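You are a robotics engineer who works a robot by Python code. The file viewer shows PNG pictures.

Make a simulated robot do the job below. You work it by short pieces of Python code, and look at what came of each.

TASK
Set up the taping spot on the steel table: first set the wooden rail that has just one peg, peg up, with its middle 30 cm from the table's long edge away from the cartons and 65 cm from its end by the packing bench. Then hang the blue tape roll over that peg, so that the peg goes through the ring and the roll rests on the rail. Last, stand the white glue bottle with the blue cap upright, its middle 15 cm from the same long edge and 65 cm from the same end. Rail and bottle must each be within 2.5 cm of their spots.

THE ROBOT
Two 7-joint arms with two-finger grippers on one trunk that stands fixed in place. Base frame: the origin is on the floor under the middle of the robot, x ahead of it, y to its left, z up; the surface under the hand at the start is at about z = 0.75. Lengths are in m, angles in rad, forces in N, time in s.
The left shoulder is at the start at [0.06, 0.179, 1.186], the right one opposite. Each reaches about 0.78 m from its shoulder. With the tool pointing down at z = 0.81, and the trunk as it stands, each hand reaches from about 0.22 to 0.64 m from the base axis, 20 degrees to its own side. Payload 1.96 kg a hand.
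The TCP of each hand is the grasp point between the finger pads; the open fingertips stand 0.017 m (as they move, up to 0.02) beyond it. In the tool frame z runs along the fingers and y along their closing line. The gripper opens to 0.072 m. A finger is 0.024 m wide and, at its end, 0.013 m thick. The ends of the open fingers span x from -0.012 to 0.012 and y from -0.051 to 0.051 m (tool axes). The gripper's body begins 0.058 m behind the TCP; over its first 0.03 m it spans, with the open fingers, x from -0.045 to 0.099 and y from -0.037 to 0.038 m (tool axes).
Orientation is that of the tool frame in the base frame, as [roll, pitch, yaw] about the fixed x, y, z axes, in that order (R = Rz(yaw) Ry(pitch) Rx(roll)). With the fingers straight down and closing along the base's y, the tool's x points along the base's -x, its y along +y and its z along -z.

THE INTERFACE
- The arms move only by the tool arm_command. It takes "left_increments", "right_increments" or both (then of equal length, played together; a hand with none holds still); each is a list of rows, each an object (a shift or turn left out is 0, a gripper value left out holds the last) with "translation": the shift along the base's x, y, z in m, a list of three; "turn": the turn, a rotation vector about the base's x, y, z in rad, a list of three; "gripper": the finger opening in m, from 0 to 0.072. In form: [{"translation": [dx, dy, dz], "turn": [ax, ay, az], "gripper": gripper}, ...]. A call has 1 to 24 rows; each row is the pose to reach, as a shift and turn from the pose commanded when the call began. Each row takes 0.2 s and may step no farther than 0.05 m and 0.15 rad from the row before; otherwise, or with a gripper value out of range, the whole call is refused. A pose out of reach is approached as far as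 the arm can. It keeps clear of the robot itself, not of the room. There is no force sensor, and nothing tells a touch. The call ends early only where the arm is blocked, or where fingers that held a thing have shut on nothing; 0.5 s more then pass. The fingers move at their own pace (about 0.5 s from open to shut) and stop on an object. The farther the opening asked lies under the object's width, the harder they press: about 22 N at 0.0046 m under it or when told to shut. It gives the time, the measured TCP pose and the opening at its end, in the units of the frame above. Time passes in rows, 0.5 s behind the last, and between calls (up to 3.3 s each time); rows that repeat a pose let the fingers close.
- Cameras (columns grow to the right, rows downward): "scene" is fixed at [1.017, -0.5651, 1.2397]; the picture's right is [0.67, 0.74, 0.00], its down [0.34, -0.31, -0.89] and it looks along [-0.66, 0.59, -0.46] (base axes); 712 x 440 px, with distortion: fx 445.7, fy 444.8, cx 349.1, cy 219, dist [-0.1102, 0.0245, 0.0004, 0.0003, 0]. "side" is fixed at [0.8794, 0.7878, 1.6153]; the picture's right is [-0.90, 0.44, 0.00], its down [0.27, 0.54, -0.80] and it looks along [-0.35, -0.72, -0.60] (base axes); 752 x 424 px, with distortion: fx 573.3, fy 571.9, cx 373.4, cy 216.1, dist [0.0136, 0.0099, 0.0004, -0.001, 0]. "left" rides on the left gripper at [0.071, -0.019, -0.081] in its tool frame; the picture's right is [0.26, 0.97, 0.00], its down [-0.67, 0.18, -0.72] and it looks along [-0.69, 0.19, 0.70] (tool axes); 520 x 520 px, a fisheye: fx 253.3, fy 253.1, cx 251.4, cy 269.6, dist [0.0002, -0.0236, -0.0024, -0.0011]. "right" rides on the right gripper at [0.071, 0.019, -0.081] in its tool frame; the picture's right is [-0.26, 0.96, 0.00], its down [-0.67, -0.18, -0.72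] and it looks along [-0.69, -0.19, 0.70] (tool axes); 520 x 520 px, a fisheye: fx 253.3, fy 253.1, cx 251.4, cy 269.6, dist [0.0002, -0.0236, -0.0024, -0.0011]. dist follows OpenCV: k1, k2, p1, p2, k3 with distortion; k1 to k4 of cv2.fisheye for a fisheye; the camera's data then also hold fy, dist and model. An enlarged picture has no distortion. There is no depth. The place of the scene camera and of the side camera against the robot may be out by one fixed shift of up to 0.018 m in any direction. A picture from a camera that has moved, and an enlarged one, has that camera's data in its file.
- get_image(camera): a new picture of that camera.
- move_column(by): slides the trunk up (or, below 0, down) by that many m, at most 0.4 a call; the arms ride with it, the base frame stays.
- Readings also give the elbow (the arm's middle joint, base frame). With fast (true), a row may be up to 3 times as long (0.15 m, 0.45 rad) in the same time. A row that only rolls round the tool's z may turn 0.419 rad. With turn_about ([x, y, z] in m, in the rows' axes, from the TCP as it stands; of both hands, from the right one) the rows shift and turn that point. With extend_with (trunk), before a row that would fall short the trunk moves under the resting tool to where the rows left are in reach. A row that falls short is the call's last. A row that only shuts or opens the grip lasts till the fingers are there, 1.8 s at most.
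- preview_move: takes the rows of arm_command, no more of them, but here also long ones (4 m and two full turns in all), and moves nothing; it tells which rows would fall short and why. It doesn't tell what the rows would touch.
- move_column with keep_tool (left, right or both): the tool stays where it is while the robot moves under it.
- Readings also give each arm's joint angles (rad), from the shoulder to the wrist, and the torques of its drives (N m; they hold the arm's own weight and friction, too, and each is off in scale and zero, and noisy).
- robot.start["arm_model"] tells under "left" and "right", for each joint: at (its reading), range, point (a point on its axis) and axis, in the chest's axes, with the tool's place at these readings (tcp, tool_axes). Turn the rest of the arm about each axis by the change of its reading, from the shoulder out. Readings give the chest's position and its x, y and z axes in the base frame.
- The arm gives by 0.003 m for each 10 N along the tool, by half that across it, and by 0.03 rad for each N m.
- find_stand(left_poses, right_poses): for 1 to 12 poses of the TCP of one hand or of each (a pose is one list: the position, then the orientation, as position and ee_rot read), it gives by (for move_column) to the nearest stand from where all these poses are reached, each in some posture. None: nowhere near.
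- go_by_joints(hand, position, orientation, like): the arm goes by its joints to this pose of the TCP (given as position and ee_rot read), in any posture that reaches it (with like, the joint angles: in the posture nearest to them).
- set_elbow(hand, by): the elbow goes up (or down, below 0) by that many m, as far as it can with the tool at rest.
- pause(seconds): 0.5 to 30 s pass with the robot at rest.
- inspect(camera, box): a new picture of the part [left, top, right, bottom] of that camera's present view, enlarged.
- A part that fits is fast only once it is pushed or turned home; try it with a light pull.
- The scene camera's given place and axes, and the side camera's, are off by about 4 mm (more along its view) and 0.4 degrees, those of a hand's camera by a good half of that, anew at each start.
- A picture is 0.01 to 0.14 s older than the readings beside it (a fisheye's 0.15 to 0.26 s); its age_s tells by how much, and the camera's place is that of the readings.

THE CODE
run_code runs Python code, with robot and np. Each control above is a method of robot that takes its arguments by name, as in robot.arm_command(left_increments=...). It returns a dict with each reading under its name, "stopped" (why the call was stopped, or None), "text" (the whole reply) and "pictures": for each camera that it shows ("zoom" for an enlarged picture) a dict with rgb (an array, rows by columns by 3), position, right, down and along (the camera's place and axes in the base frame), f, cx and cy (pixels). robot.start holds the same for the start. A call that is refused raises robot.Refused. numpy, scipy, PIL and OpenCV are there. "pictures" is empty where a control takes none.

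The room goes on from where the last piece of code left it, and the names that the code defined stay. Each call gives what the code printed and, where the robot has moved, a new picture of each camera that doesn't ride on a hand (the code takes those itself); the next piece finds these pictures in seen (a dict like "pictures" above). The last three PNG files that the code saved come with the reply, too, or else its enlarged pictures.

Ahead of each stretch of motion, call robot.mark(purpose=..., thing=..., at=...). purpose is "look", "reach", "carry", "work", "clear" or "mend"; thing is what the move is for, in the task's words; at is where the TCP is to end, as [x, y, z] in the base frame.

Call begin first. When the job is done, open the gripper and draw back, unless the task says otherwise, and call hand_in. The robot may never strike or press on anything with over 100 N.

Request:
begin()

```text
The code runs in /workdir/runs/start0.
clock: 0.0
left_position: [0.4232, 0.1008, 1.0774]
left_ee_rot: [3.141, 0.0, -3.14]
left_width: 0.0721
left_joint angles: [-0.251, 0.267, -0.045, 1.988, 0.016, 0.885, 0.197]
left_joint torques: [-0.14, -9.98, 0.07, -5.64, 0.01, 0.02, 0.1]
left_elbow: [0.1604, 0.1535, 1.4404]
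right_position: [0.4864, -0.2996, 1.0599]
right_ee_rot: [-3.141, -0.001, 3.141]
right_width: 0.072
right_joint angles: [0.222, 0.527, -0.068, 1.658, 0.044, 0.956, -0.305]
right_joint torques: [0.61, -10.77, -0.34, -4.67, -0.19, 0.27, -0.12]
right_elbow: [0.2219, -0.2185, 1.4015]
trunk travel left (down, up): [-0.731, 0.259]
chest position: [0.0024, -0.0009, 1.1855]
chest axes: [[1.0, -0.0002, -0.0019], [0.0002, 1.0, 0.0005], [0.0019, -0.0005, 1.0]]
at 0 s; pictures: scene, side
```

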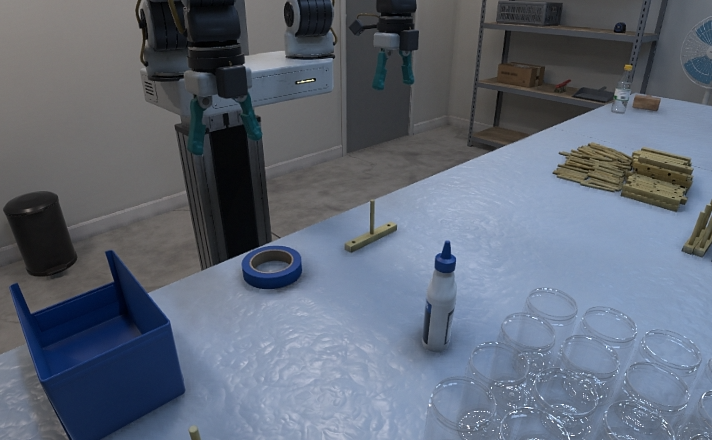

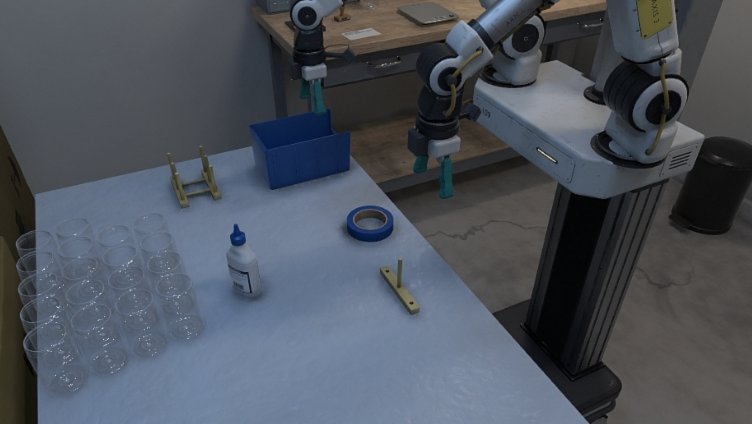

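```python
from PIL import Image
import cv2, json
print({k:v for k,v in robot.start.items() if k not in ('pictures','text')})
P={}
for c in ['scene','side','left','right']:
    r=robot.get_image(camera=c)
    p=r['pictures'][c]; P[c]=p
    print(c,{k:v for k,v in p.items() if k!='rgb'})
def save(rgb,name,s=1):
    im=Image.fromarray(rgb)
    if s!=1: im=im.resize((int(im.width*s),int(im.height*s)),Image.LANCZOS)
    im.save(name)
save(P['left']['rgb'],'l.png',2);save(P['right']['rgb'],'r.png',2);save(P['side']['rgb'],'s.png',2)
```

```text
{'stopped': None, 'clock': 0.0, 'left_position': [0.4232, 0.1008, 1.0774], 'left_ee_rot': [3.141, 0.0, -3.14], 'left_width': 0.0721, 'left_joint angles': [-0.251, 0.267, -0.045, 1.988, 0.016, 0.885, 0.197], 'left_joint torques': [-0.14, -9.98, 0.07, -5.64, 0.01, 0.02, 0.1], 'left_elbow': [0.1604, 0.1535, 1.4404], 'right_position': [0.4864, -0.2996, 1.0599], 'right_ee_rot': [-3.141, -0.001, 3.141], 'right_width': 0.072, 'right_joint angles': [0.222, 0.527, -0.068, 1.658, 0.044, 0.956, -0.305], 'right_joint torques': [0.61, -10.77, -0.34, -4.67, -0.19, 0.27, -0.12], 'right_elbow': [0.2219, -0.2185, 1.4015], 'trunk travel left (down, up)': [-0.731, 0.259], 'chest position': [0.0024, -0.0009, 1.1855], 'chest axes': [[1.0, -0.0002, -0.0019], [0.0002, 1.0, 0.0005], [0.0019, -0.0005, 1.0]], 'arm_model': {'left': {'at': [-0.25185, 0.26756, -0.0459, 1.98776, 0.01553, 0.88558, 0.19775], 'range': [[-2.25147, 2.25147], [-0.31416, 2.70526], [-2.56563, 2.56563], [0.03491, 2.56563], [-2.86234, 2.86234], [-2.00713, 0.95993], [-3.00197, 3.00197]], 'point': [[0.0579, 0.1791, -0.0996], [0.0577, 0.1792, 0.0004], [0.0783, 0.1739, 0.0785], [0.159, 0.1548, 0.2518], [0.2565, 0.1347, 0.2155], [0.4185, 0.1022, 0.0812], [0.4187, 0.1021, 0.0112]], 'axis': [[-0.0019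, 0.0005, 1.0], [0.2492, 0.9684, 0.0], [-0.2543, 0.0654, -0.9649], [0.2061, 0.9785, 0.012], [-0.761, 0.1526, 0.6306], [0.1966, 0.9805, 0.0], [-0.0029, 0.0006, 1.0]], 'slides': [False, False, False, False, False, False, False], 'tcp': [0.4191, 0.1021, -0.1068], 'tool_axes': [[-1.0, 0.0001, -0.0029], [0.0001, 1.0, -0.0006], [0.0029, -0.0006, -1.0]]}, 'right': {'at': [0.22131, 0.52744, -0.06894, 1.65841, 0.04294, 0.95661, -0.30526], 'range': [[-2.25147, 2.25147], [-0.31416, 2.70526], [-2.56563, 2.56563], [0.03491, 2.56563], [-2.86234, 2.86234], [-2.00713, 0.95993], [-3.00197, 3.00197]], 'point': [[0.0579, -0.178, -0.0994], [0.0577, -0.1779, 0.0006], [0.0974, -0.1868, 0.0707], [0.2184, -0.2165, 0.2168], [0.316, -0.2457, 0.1876], [0.4822, -0.2981, 0.0654], [0.4824, -0.2981, -0.0046]], 'axis': [[0.0019, -0.0005, -1.0], [0.2195, 0.9756, -0.0001], [0.4893, -0.11, 0.8651], [0.2771, 0.9602, -0.0346], [0.7809, -0.2461, -0.5741], [0.3009, 0.9537, 0.0005], [0.0027, -0.0003, -1.0]], 'slides': [False, False, False, False, False, False, False], 'tcp': [0.4827, -0.2982, -0.1226], 'tool_axes': [[-1.0, 0.0004, -0.0027], [0.0004, 1.0, -0.0003], [0.0027, -0.0003, -1.0]]}}}
scene {'position': array([ 1.017 , -0.5651,  1.2397]), 'right': array([0.6674, 0.7447, 0.    ]), 'down': array([ 0.3446, -0.3088, -0.8865]), 'along': array([-0.6602,  0.5917, -0.4627]), 'f': 445.7, 'cx': 349.1, 'cy': 219.0, 'fy': 444.8, 'dist': array([-0.1102,  0.0245,  0.0004,  0.0003,  0.    ]), 'model': 'radial', 'age_s': 0.116}
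side {'position': array([0.8794, 0.7878, 1.6153]), 'right': array([-0.8964,  0.4432,  0.    ]), 'down': array([ 0.2654,  0.5369, -0.8008]), 'along': array([-0.3549, -0.7179, -0.5989]), 'f': 573.3, 'cx': 373.4, 'cy': 216.1, 'fy': 571.9, 'dist': array([ 0.0136,  0.0099,  0.0004, -0.001 ,  0.    ]), 'model': 'radial', 'age_s': 0.119}
left {'position': array([0.3517, 0.082 , 1.1578]), 'right': array([-2.607e-01,  9.654e-01,  3.000e-04]), 'down': array([0.6742, 0.1819, 0.7158]), 'along': array([ 0.691 ,  0.1868, -0.6983]), 'f': 253.3, 'cx': 251.4, 'cy': 269.6, 'fy': 253.1, 'dist': array([ 0.0002, -0.0236, -0.0024, -0.0011]), 'model': 'fisheye', 'age_s': 0.183}
right {'position': array([ 0.4158, -0.2789,  1.1427]), 'right': array([0.2628, 0.9648, 0.0014]), 'down': array([ 0.6744, -0.1848,  0.7148]), 'along': array([ 0.6899, -0.187 , -0.6993]), 'f': 253.3, 'cx': 251.4, 'cy': 269.6, 'fy': 253.1, 'dist': array([ 0.0002, -0.0236, -0.0024, -0.0011]), 'model': 'fisheye', 'age_s': 0.189}
at 0 s; pictures: l.png, r.png, s.png
```

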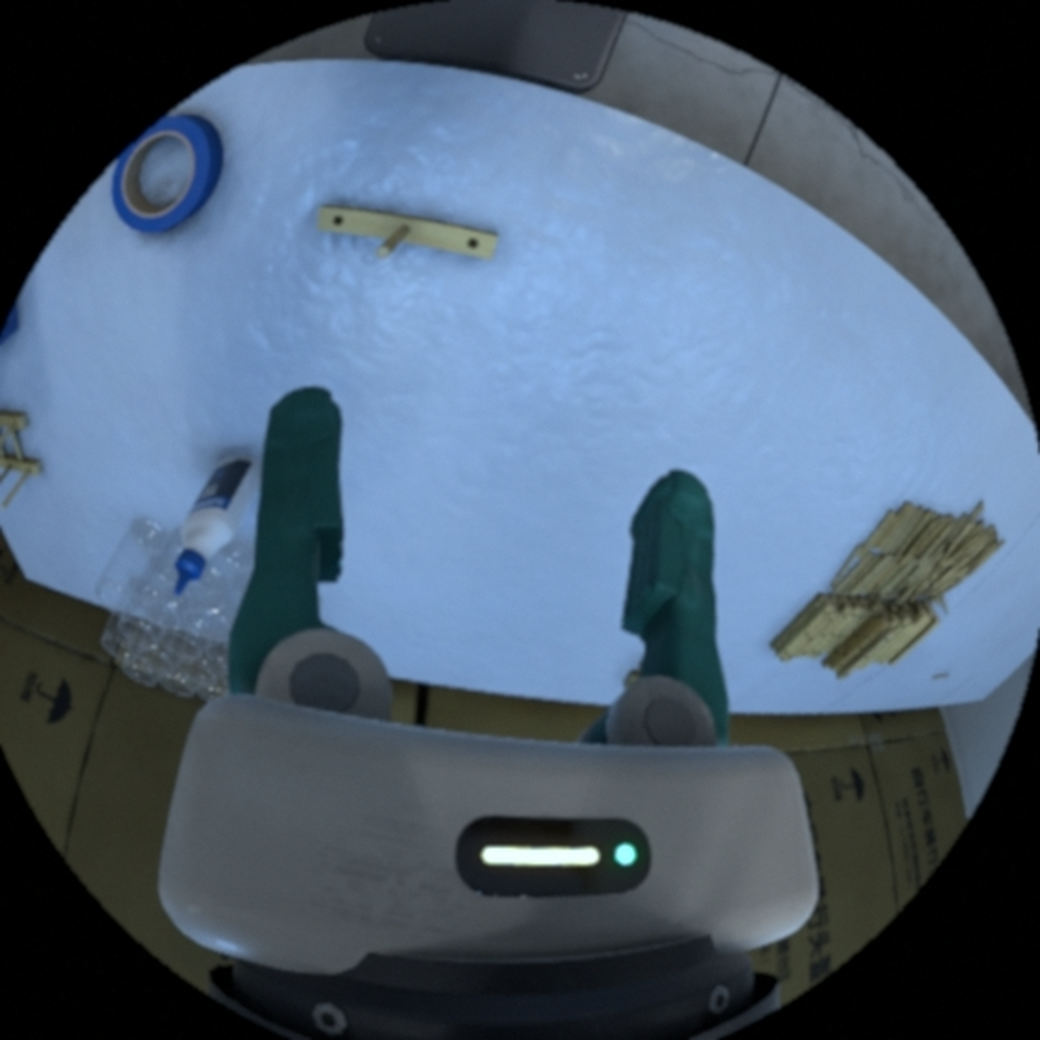

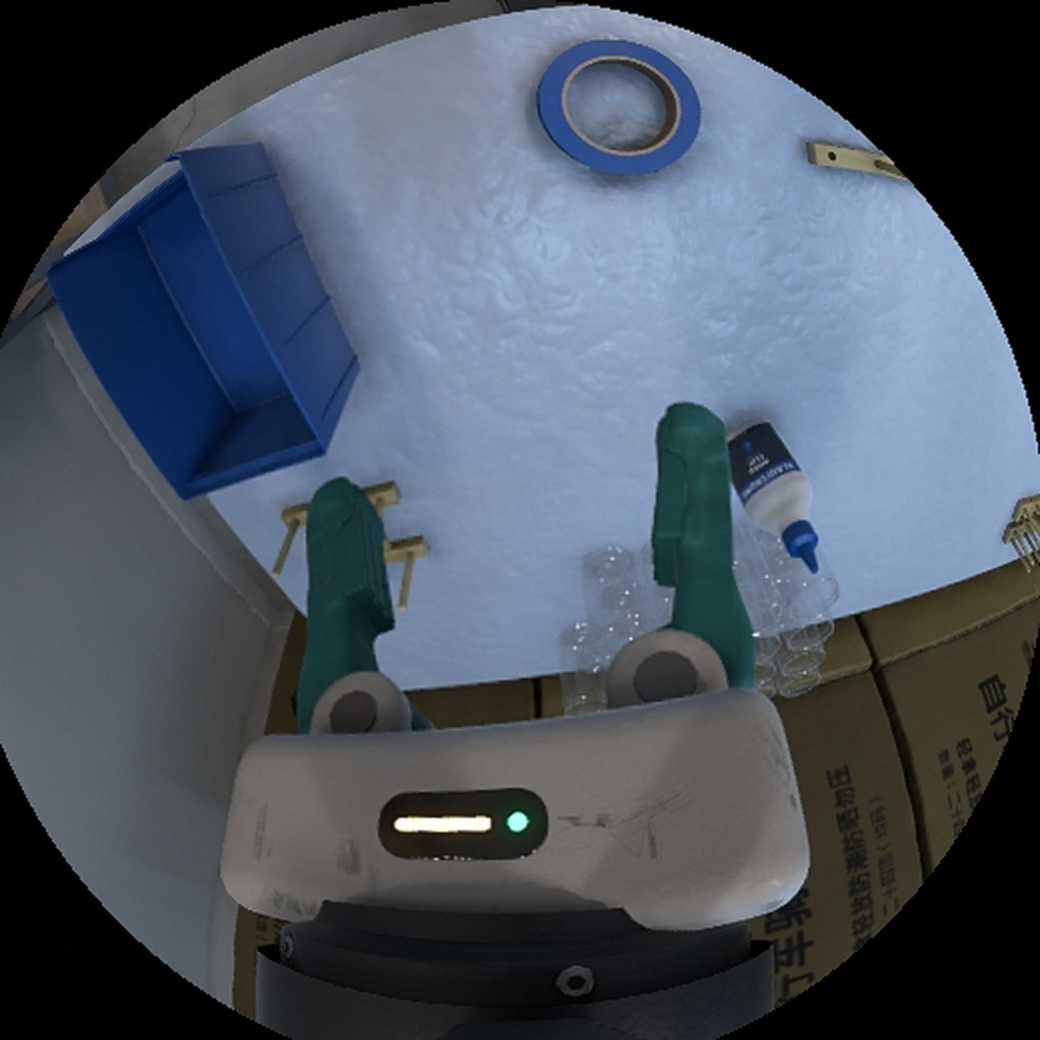

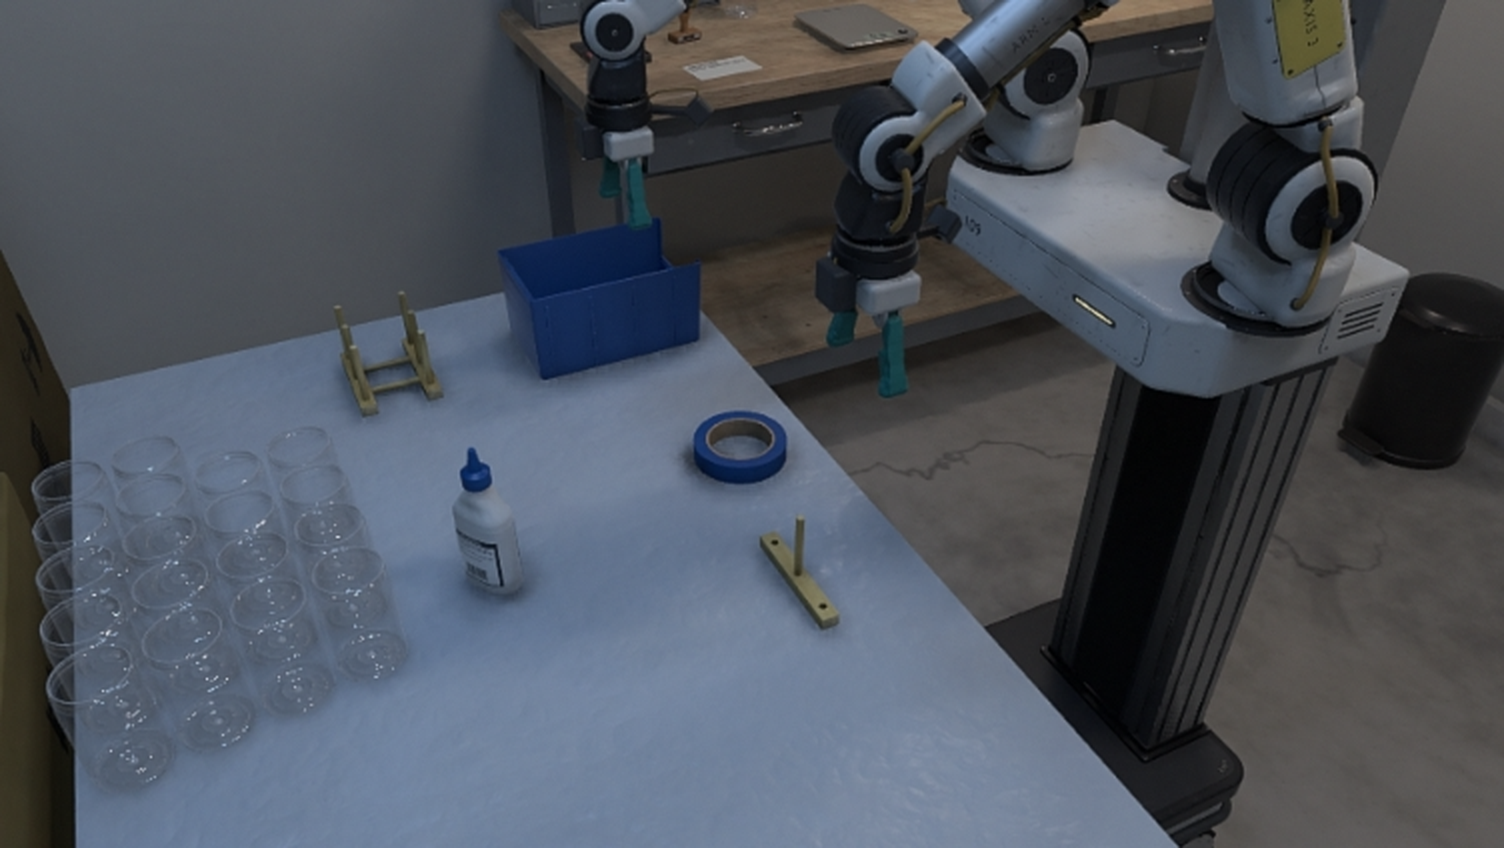

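```python
def Kmat(p): return np.array([[p['f'],0,p['cx']],[0,p.get('fy',p['f']),p['cy']],[0,0,1.]])
def Rc(p): return np.array([p['right'],p['down'],p['along']],float)
def ray(p,uv):
    uv=np.array(uv,float).reshape(-1,1,2); m=p.get('model')
    if m=='fisheye': n=cv2.fisheye.undistortPoints(uv,Kmat(p),np.array(p['dist'],float)).reshape(-1,2)
    elif m=='radial': n=cv2.undistortPointsIter(uv,Kmat(p),np.array(p['dist'],float),None,None,(3,100,1e-9)).reshape(-1,2)
    else: n=(uv.reshape(-1,2)-[p['cx'],p['cy']])/[p['f'],p.get('fy',p['f'])]
    d=np.c_[n,np.ones(len(n))]@Rc(p)
    return d/np.linalg.norm(d,axis=1)[:,None]
def proj(p,X):
    X=np.array(X,float).reshape(-1,3); c=(X-p['position'])@Rc(p).T; m=p.get('model')
    if m=='fisheye':
        r=np.hypot(c[:,0],c[:,1])+1e-12; th=np.arctan2(r,c[:,2]); k=p['dist']
        td=th*(1+k[0]*th**2+k[1]*th**4+k[2]*th**6+k[3]*th**8); td=np.where(th>1.35,10,td)
        n=c[:,:2]*(td/r)[:,None]
    else:
        n=c[:,:2]/c[:,2:3]
        if m=='radial':
            k1,k2,p1,p2,k3=p['dist']; x,y=n.T; r2=x*x+y*y; s=1+k1*r2+k2*r2**2+k3*r2**3
            n=np.c_[x*s+2*p1*x*y+p2*(r2+2*x*x),y*s+p1*(r2+2*y*y)+2*p2*x*y]
        n[c[:,2]<=0]=100
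    return n*[p['f'],p.get('fy',p['f'])]+[p['cx'],p['cy']]
def onz(p,uv,z):
    d=ray(p,uv); t=(z-p['position'][2])/d[:,2]; return p['position']+d*t[:,None]
def tri(obs):
    A=np.zeros((3,3));b=np.zeros(3);L=[]
    for p,uv in obs:
        d=ray(p,uv)[0];M=np.eye(3)-np.outer(d,d);A+=M;b+=M@p['position'];L.append((M,p['position']))
    X=np.linalg.solve(A,b); return X,[round(float(np.linalg.norm(M@(X-o))),4) for M,o in L]
def ortho(p,z,x0,x1,y0,y1,res,grid=0.1):
    # rows: x from x0 (top) ; cols: y from y0 (left)
    xs=np.arange(x0,x1,res);ys=np.arange(y0,y1,res)
    XX,YY=np.meshgrid(xs,ys,indexing='ij')
    uv=proj(p,np.c_[XX.ravel(),YY.ravel(),np.full(XX.size,z)]).reshape(len(xs),len(ys),2).astype(np.float32)
    im=cv2.remap(p['rgb'],uv[...,0],uv[...,1],cv2.INTER_CUBIC).copy()
    if grid:
        for g in np.arange(np.ceil(x0/grid)*grid,x1,grid):
            r=int(round((g-x0)/res)); 
            if r<len(xs): im[r,::4]=(255,255,0); cv2.putText(im,'%.2f'%g,(2,r-2),0,0.4,(255,255,0))
        for g in np.arange(np.ceil(y0/grid)*grid,y1,grid):
            c=int(round((g-y0)/res)); 
            if c<len(ys): im[::4,c]=(255,255,0); cv2.putText(im,'%.2f'%g,(c+2,10),0,0.4,(255,255,0))
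    return im
ims={c:ortho(P[c],0.75,0.1,1.2,-0.8,0.5,0.002) for c in P}
save(np.vstack([np.hstack([ims['scene'],ims['side']]),np.hstack([ims['left'],ims['right']])]),'o.png')
save(P['scene']['rgb'],'sc.png',2)
```

```text
at 0 s; pictures: o.png, sc.png
```

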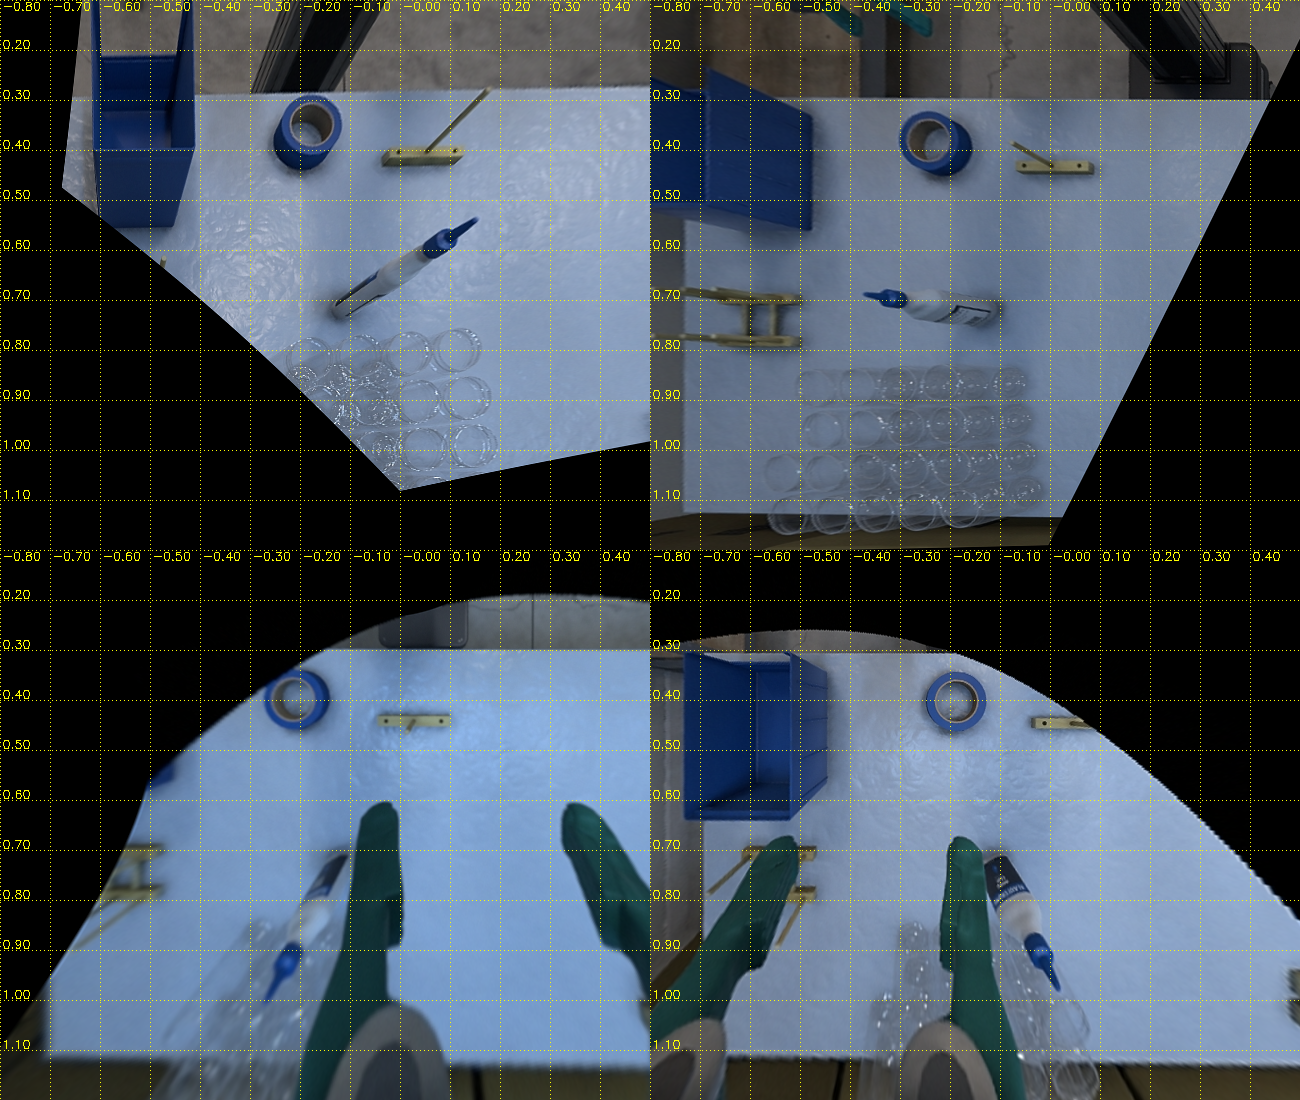

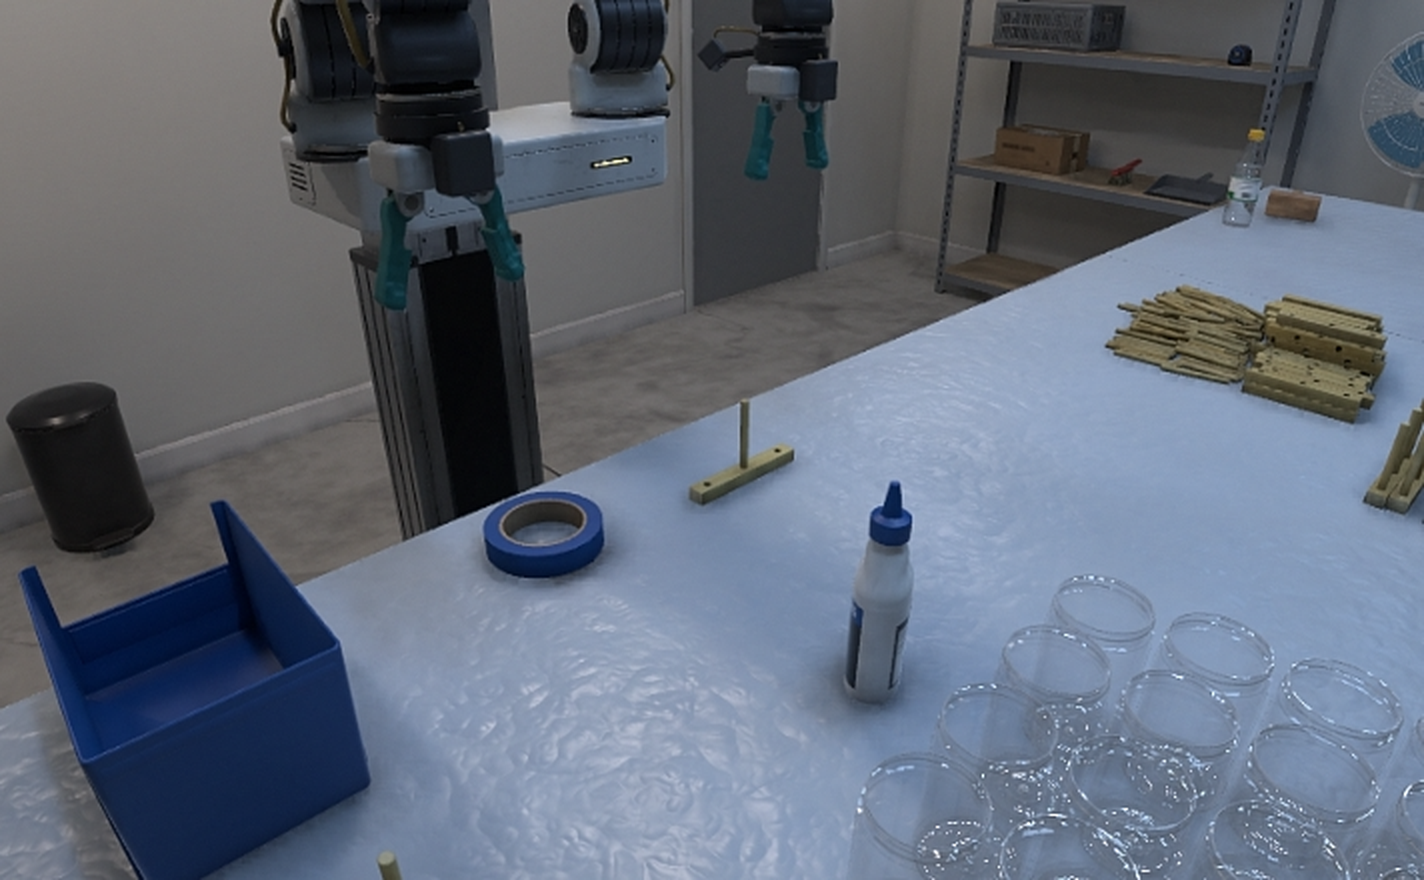

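```python
Z={}
def zoom(cam,X,half,name):
    uv=proj(P[cam],X)[0]; H,W=P[cam]['rgb'].shape[:2]
    l=int(np.clip(uv[0]-half,0,W-2*half));t=int(np.clip(uv[1]-half,0,H-2*half))
    r=robot.inspect(camera=cam,box=[l,t,l+2*half,t+2*half]); z=r['pictures']['zoom']; Z[name]=z; z['cam']=cam
    return z
for c,h in [('scene',45),('side',45),('left',60),('right',45)]:
    z=zoom(c,[0.435,0.025,0.78] if c!='right' else [0.44,0,0.76],h,'rail_'+c); print(c,z['rgb'].shape,{k:v for k,v in z.items() if k!='rgb'})
```

```text
scene (443, 712, 3) {'position': array([ 1.017 , -0.5651,  1.2397]), 'right': array([0.6674, 0.7447, 0.    ]), 'down': array([ 0.3446, -0.3088, -0.8865]), 'along': array([-0.6602,  0.5917, -0.4627]), 'f': 2178.2, 'cx': 238.5, 'cy': 167.0, 'age_s': 0.116, 'cam': 'scene'}
side (421, 752, 3) {'position': array([0.8794, 0.7878, 1.6153]), 'right': array([-0.8964,  0.4432,  0.    ]), 'down': array([ 0.2654,  0.5369, -0.8008]), 'along': array([-0.3549, -0.7179, -0.5989]), 'f': 2674.1, 'cx': 242.5, 'cy': -102.5, 'age_s': 0.119, 'cam': 'side'}
left (520, 520, 3) {'position': array([0.3517, 0.082 , 1.1578]), 'right': array([-2.607e-01,  9.654e-01,  3.000e-04]), 'down': array([0.6742, 0.1819, 0.7158]), 'along': array([ 0.691 ,  0.1868, -0.6983]), 'f': 550.6, 'cx': 443.9, 'cy': 738.4, 'age_s': 0.183, 'cam': 'left'}
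right (520, 520, 3) {'position': array([ 0.4158, -0.2789,  1.1427]), 'right': array([0.2628, 0.9648, 0.0014]), 'down': array([ 0.6744, -0.1848,  0.7148]), 'along': array([ 0.6899, -0.187 , -0.6993]), 'f': 345.4, 'cx': -220.9, 'cy': 740.6, 'age_s': 0.189, 'cam': 'right'}
at 0 s; pictures: 007_zoom.png, 008_zoom.png, 009_zoom.png
```

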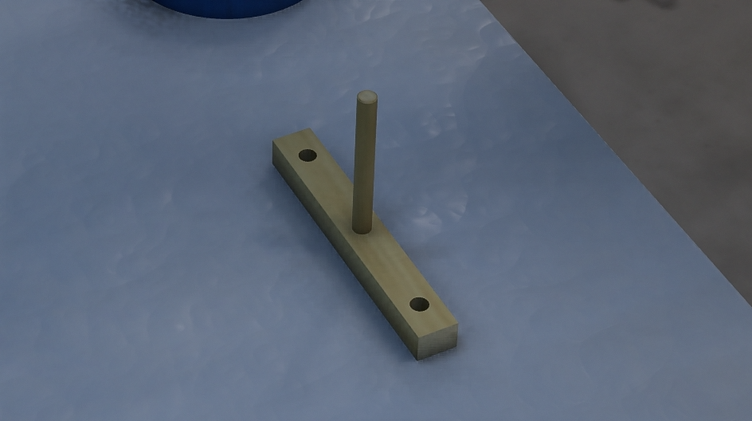

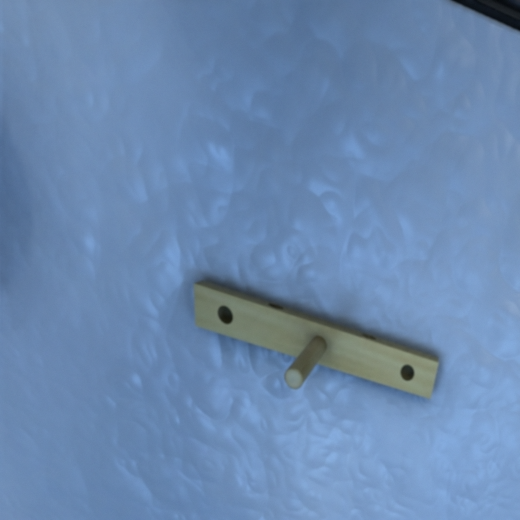

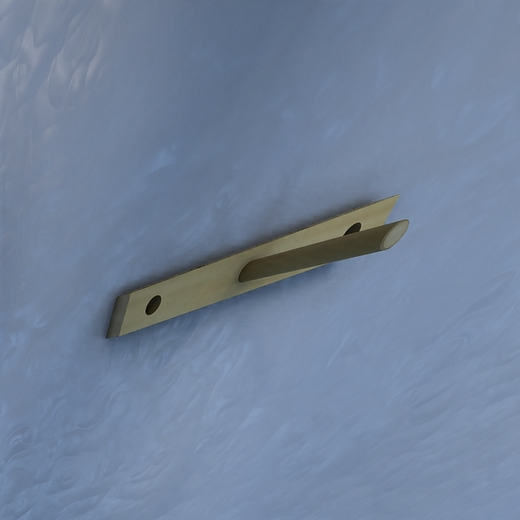

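```python
def z2(z): return np.array(Image.fromarray(z['rgb']))
for c,h in [('scene',75),('side',50),('left',60),('right',60)]:
    z=zoom(c,[0.715,-0.12,0.84],h,'bot_'+c)
def padh(ims):
    H=max(i.shape[0] for i in ims); return np.hstack([np.pad(i,((0,H-i.shape[0]),(0,0),(0,0))) for i in ims])
save(Z['rail_scene']['rgb'],'a.png')
save(padh([Z['bot_scene']['rgb'],Z['bot_side']['rgb']]),'b.png')
save(padh([Z['bot_left']['rgb'],Z['bot_right']['rgb']]),'c.png')
```

```text
at 0 s; pictures: a.png, b.png, c.png
```

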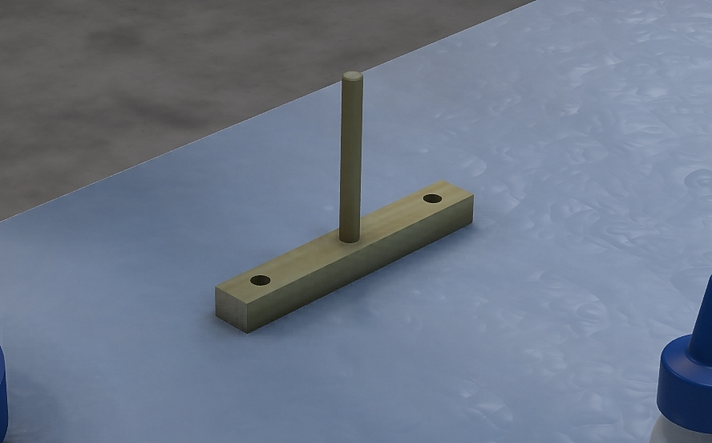

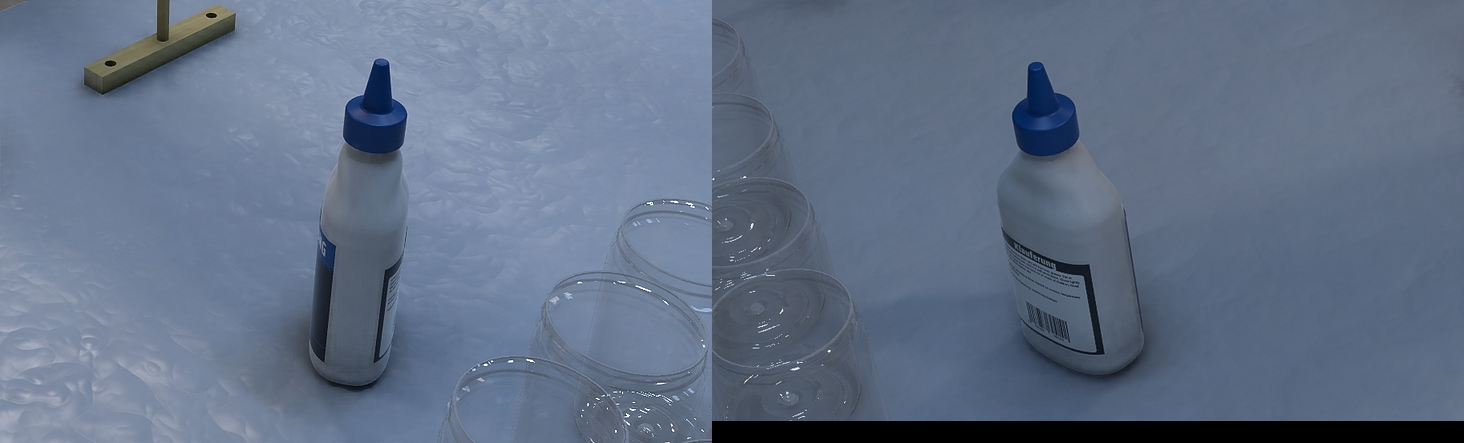

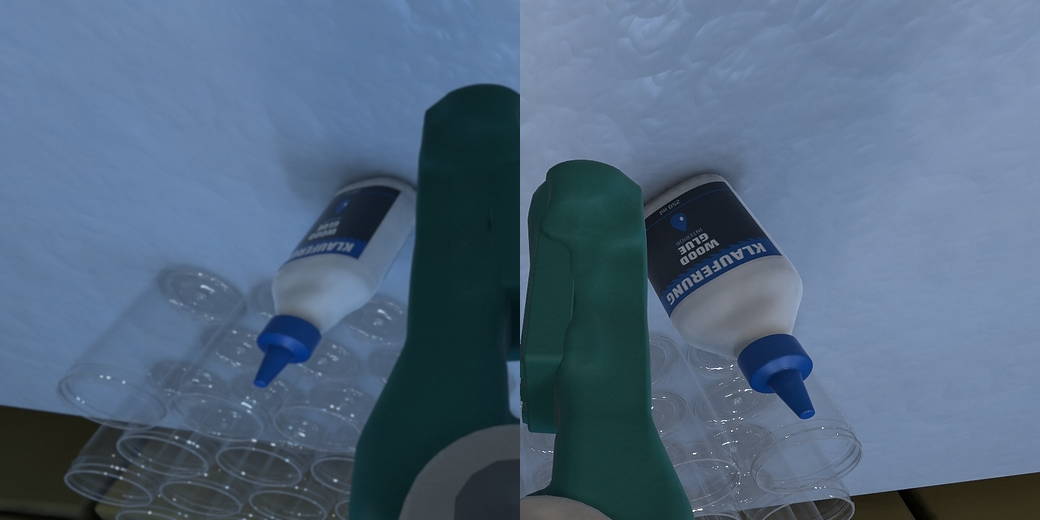

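```python
for c,h in [('side',50),('left',45),('right',65)]:
    z=zoom(c,[0.73,-0.56,0.78],h,'rack_'+c)
save(Z['rack_side']['rgb'],'a.png',1.5)
save(Z['rack_left']['rgb'],'b.png',2)
save(Z['rack_right']['rgb'],'c.png',2)
```

```text
at 0 s; pictures: a.png, b.png, c.png
```

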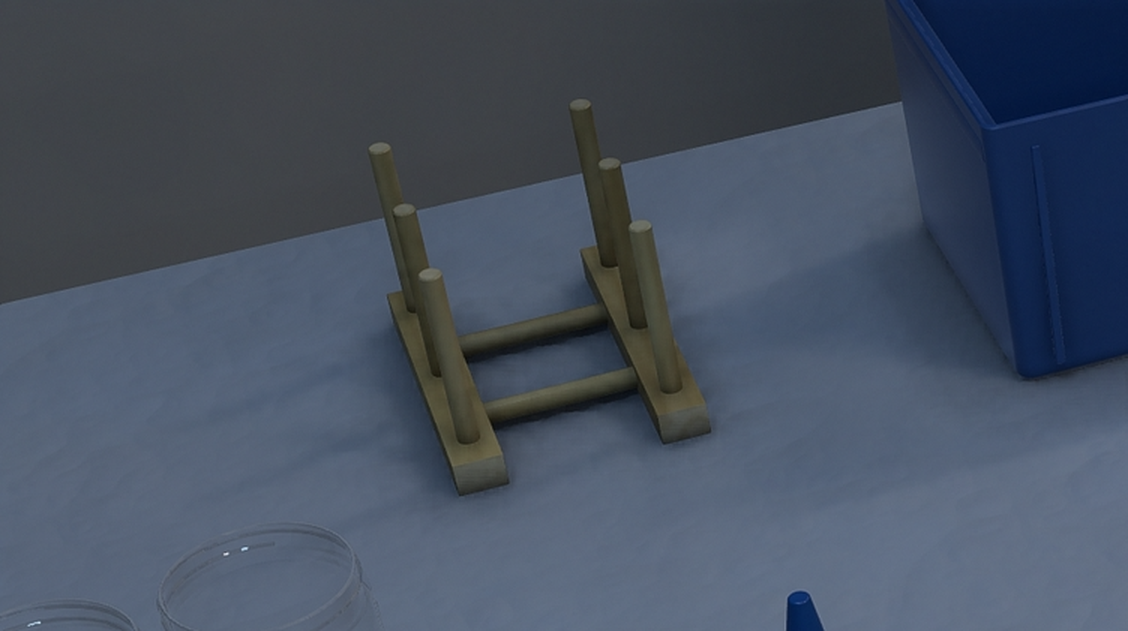

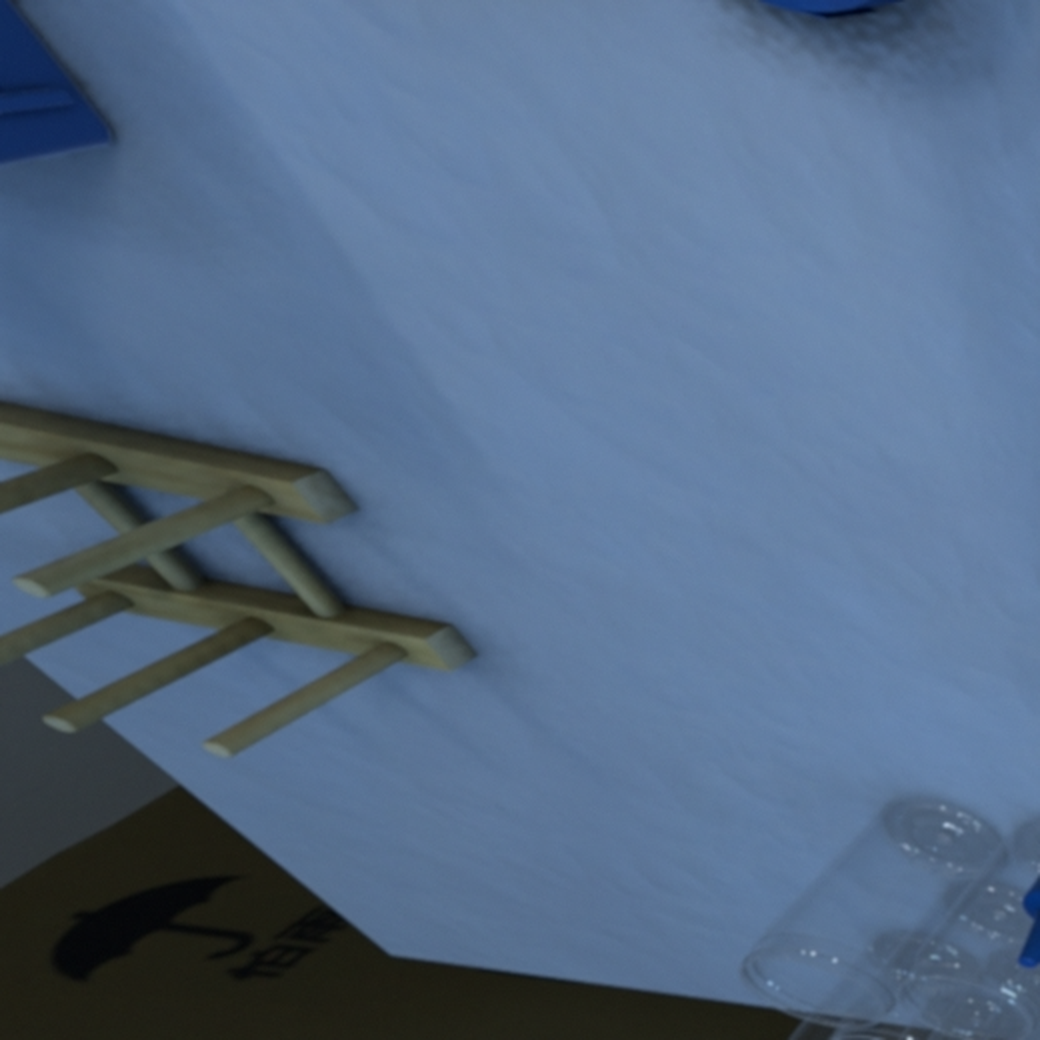

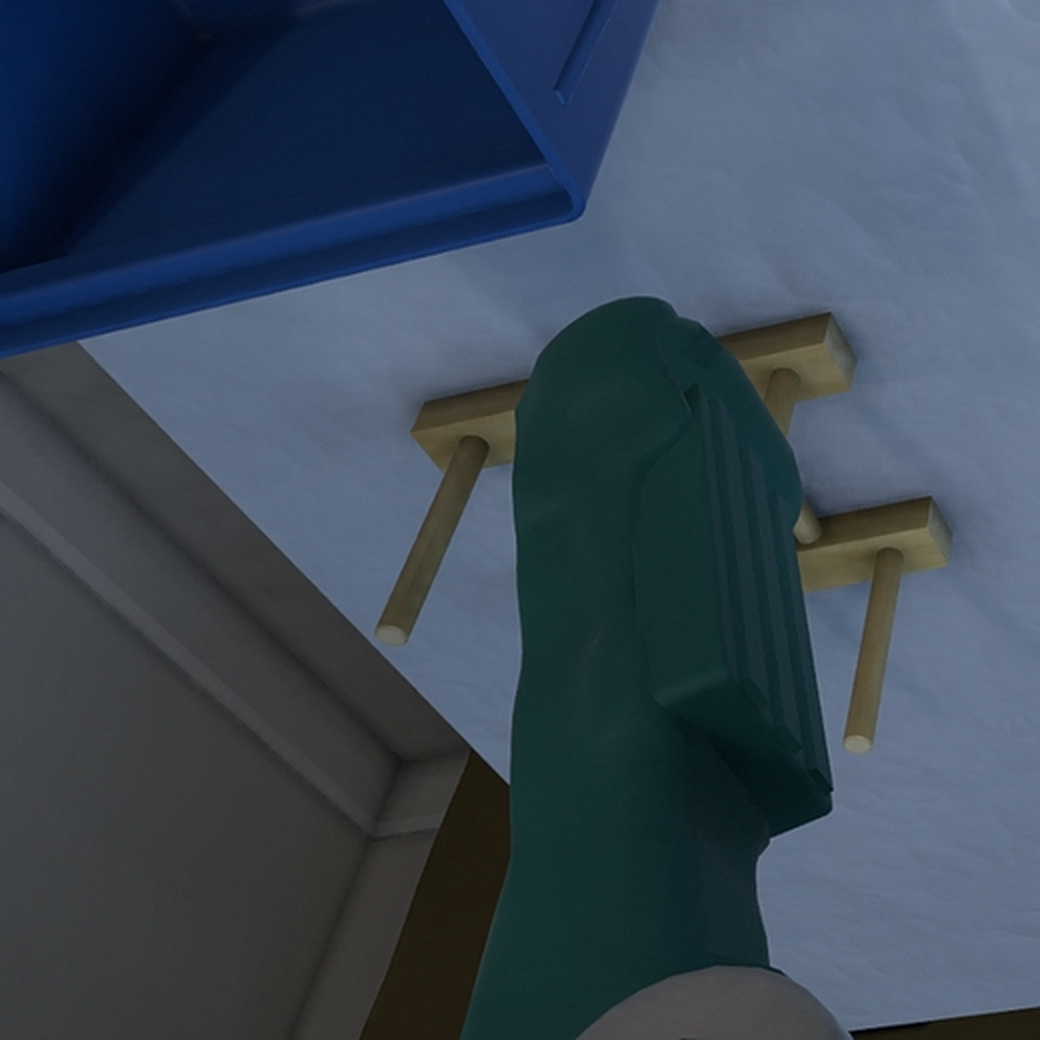

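```python
for c,h in [('scene',100),('side',55),('right',100)]:
    z=zoom(c,[0.45,-0.54,0.82],h,'bin_'+c)
save(Z['bin_scene']['rgb'],'a.png',2)
save(Z['bin_side']['rgb'],'b.png',2)
save(Z['bin_right']['rgb'],'c.png',2)
```

```text
at 0 s; pictures: a.png, b.png, c.png
```

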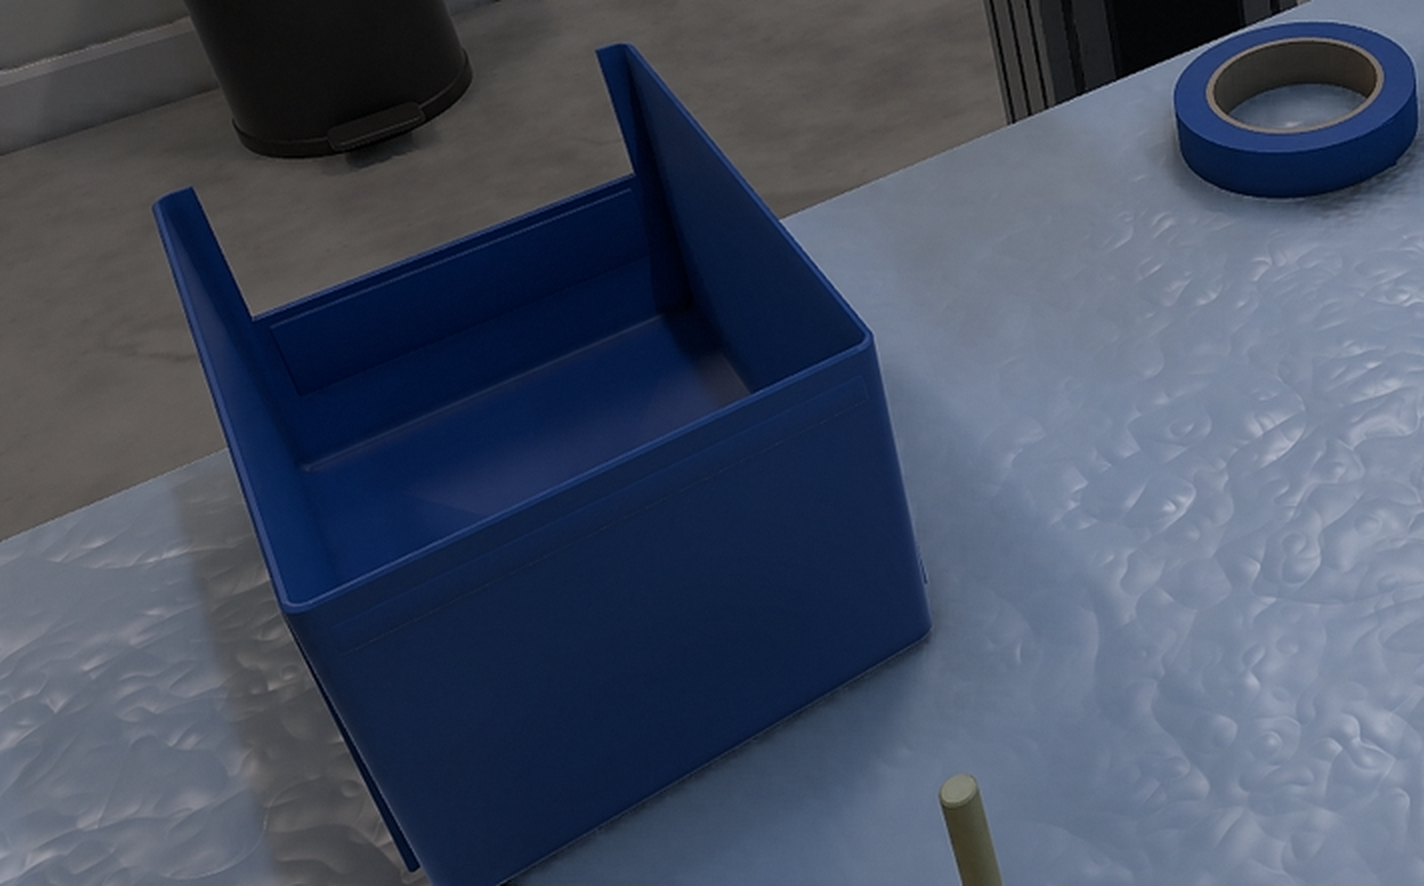

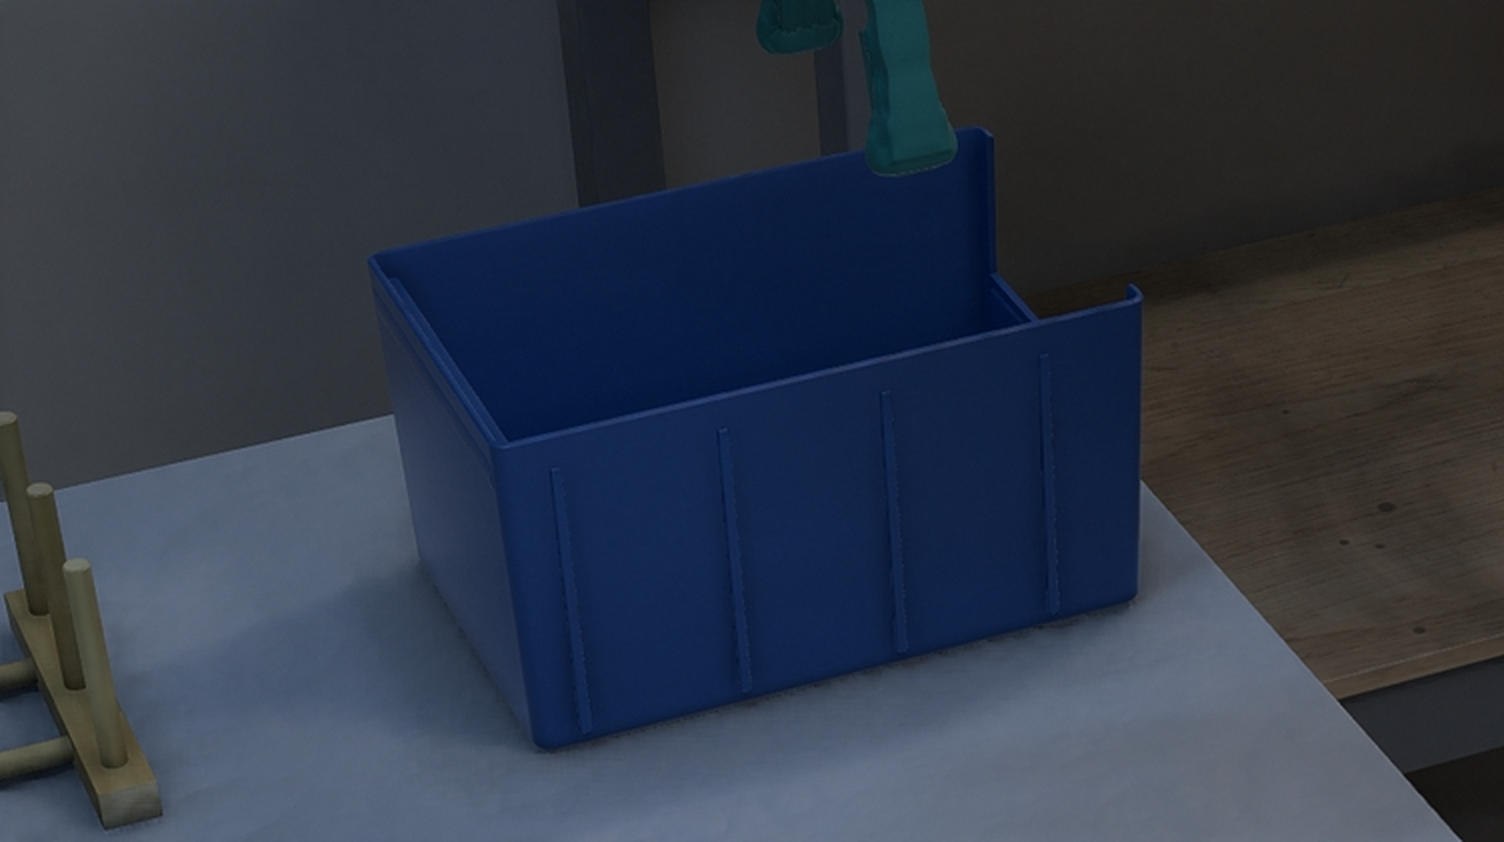

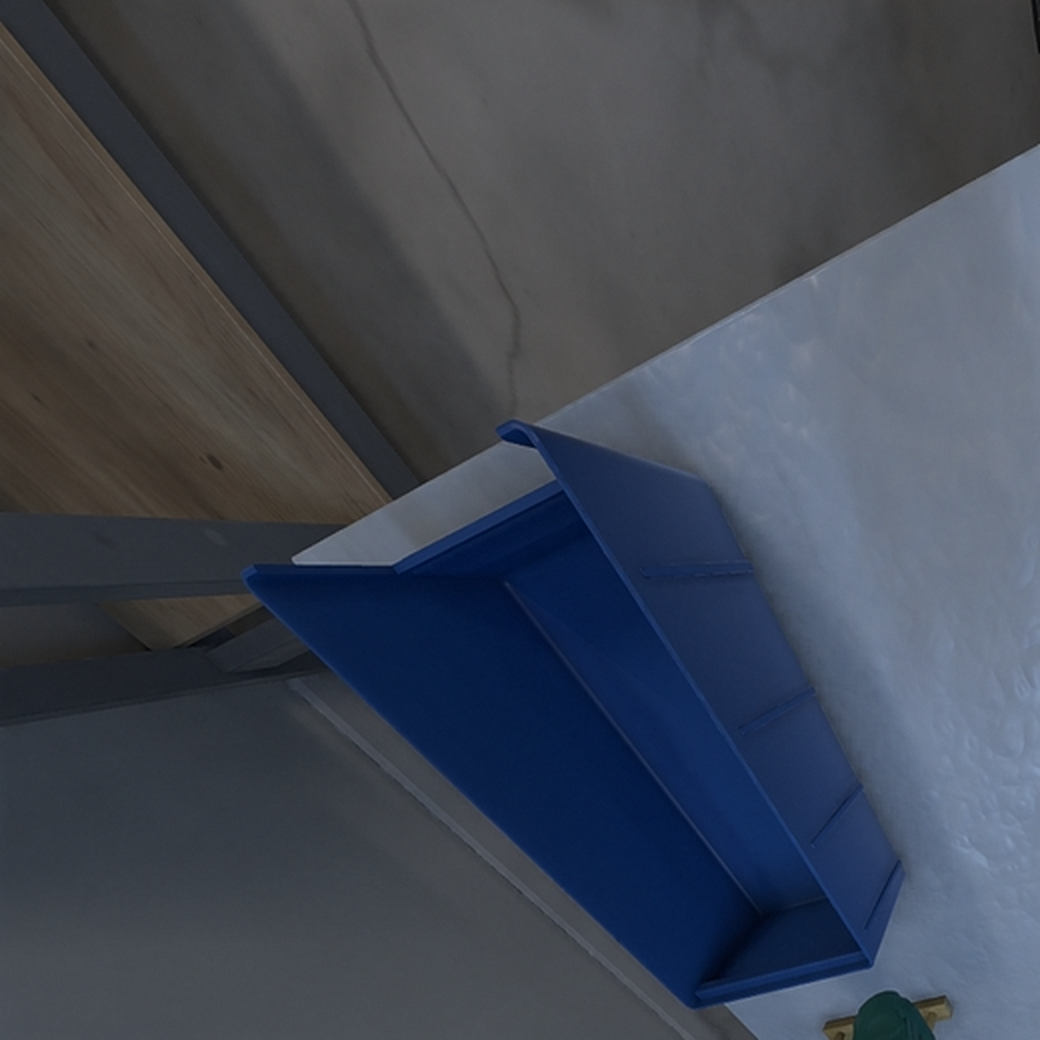

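```python
for c,h in [('scene',40),('side',36),('left',45),('right',55)]:
    z=zoom(c,[0.40,-0.195,0.77],h,'tape_'+c)
save(padh([Z['tape_scene']['rgb'],Z['tape_side']['rgb']]),'b.png')
save(padh([Z['tape_left']['rgb'],Z['tape_right']['rgb']]),'c.png')
```

```text
at 0 s; pictures: b.png, c.png
```

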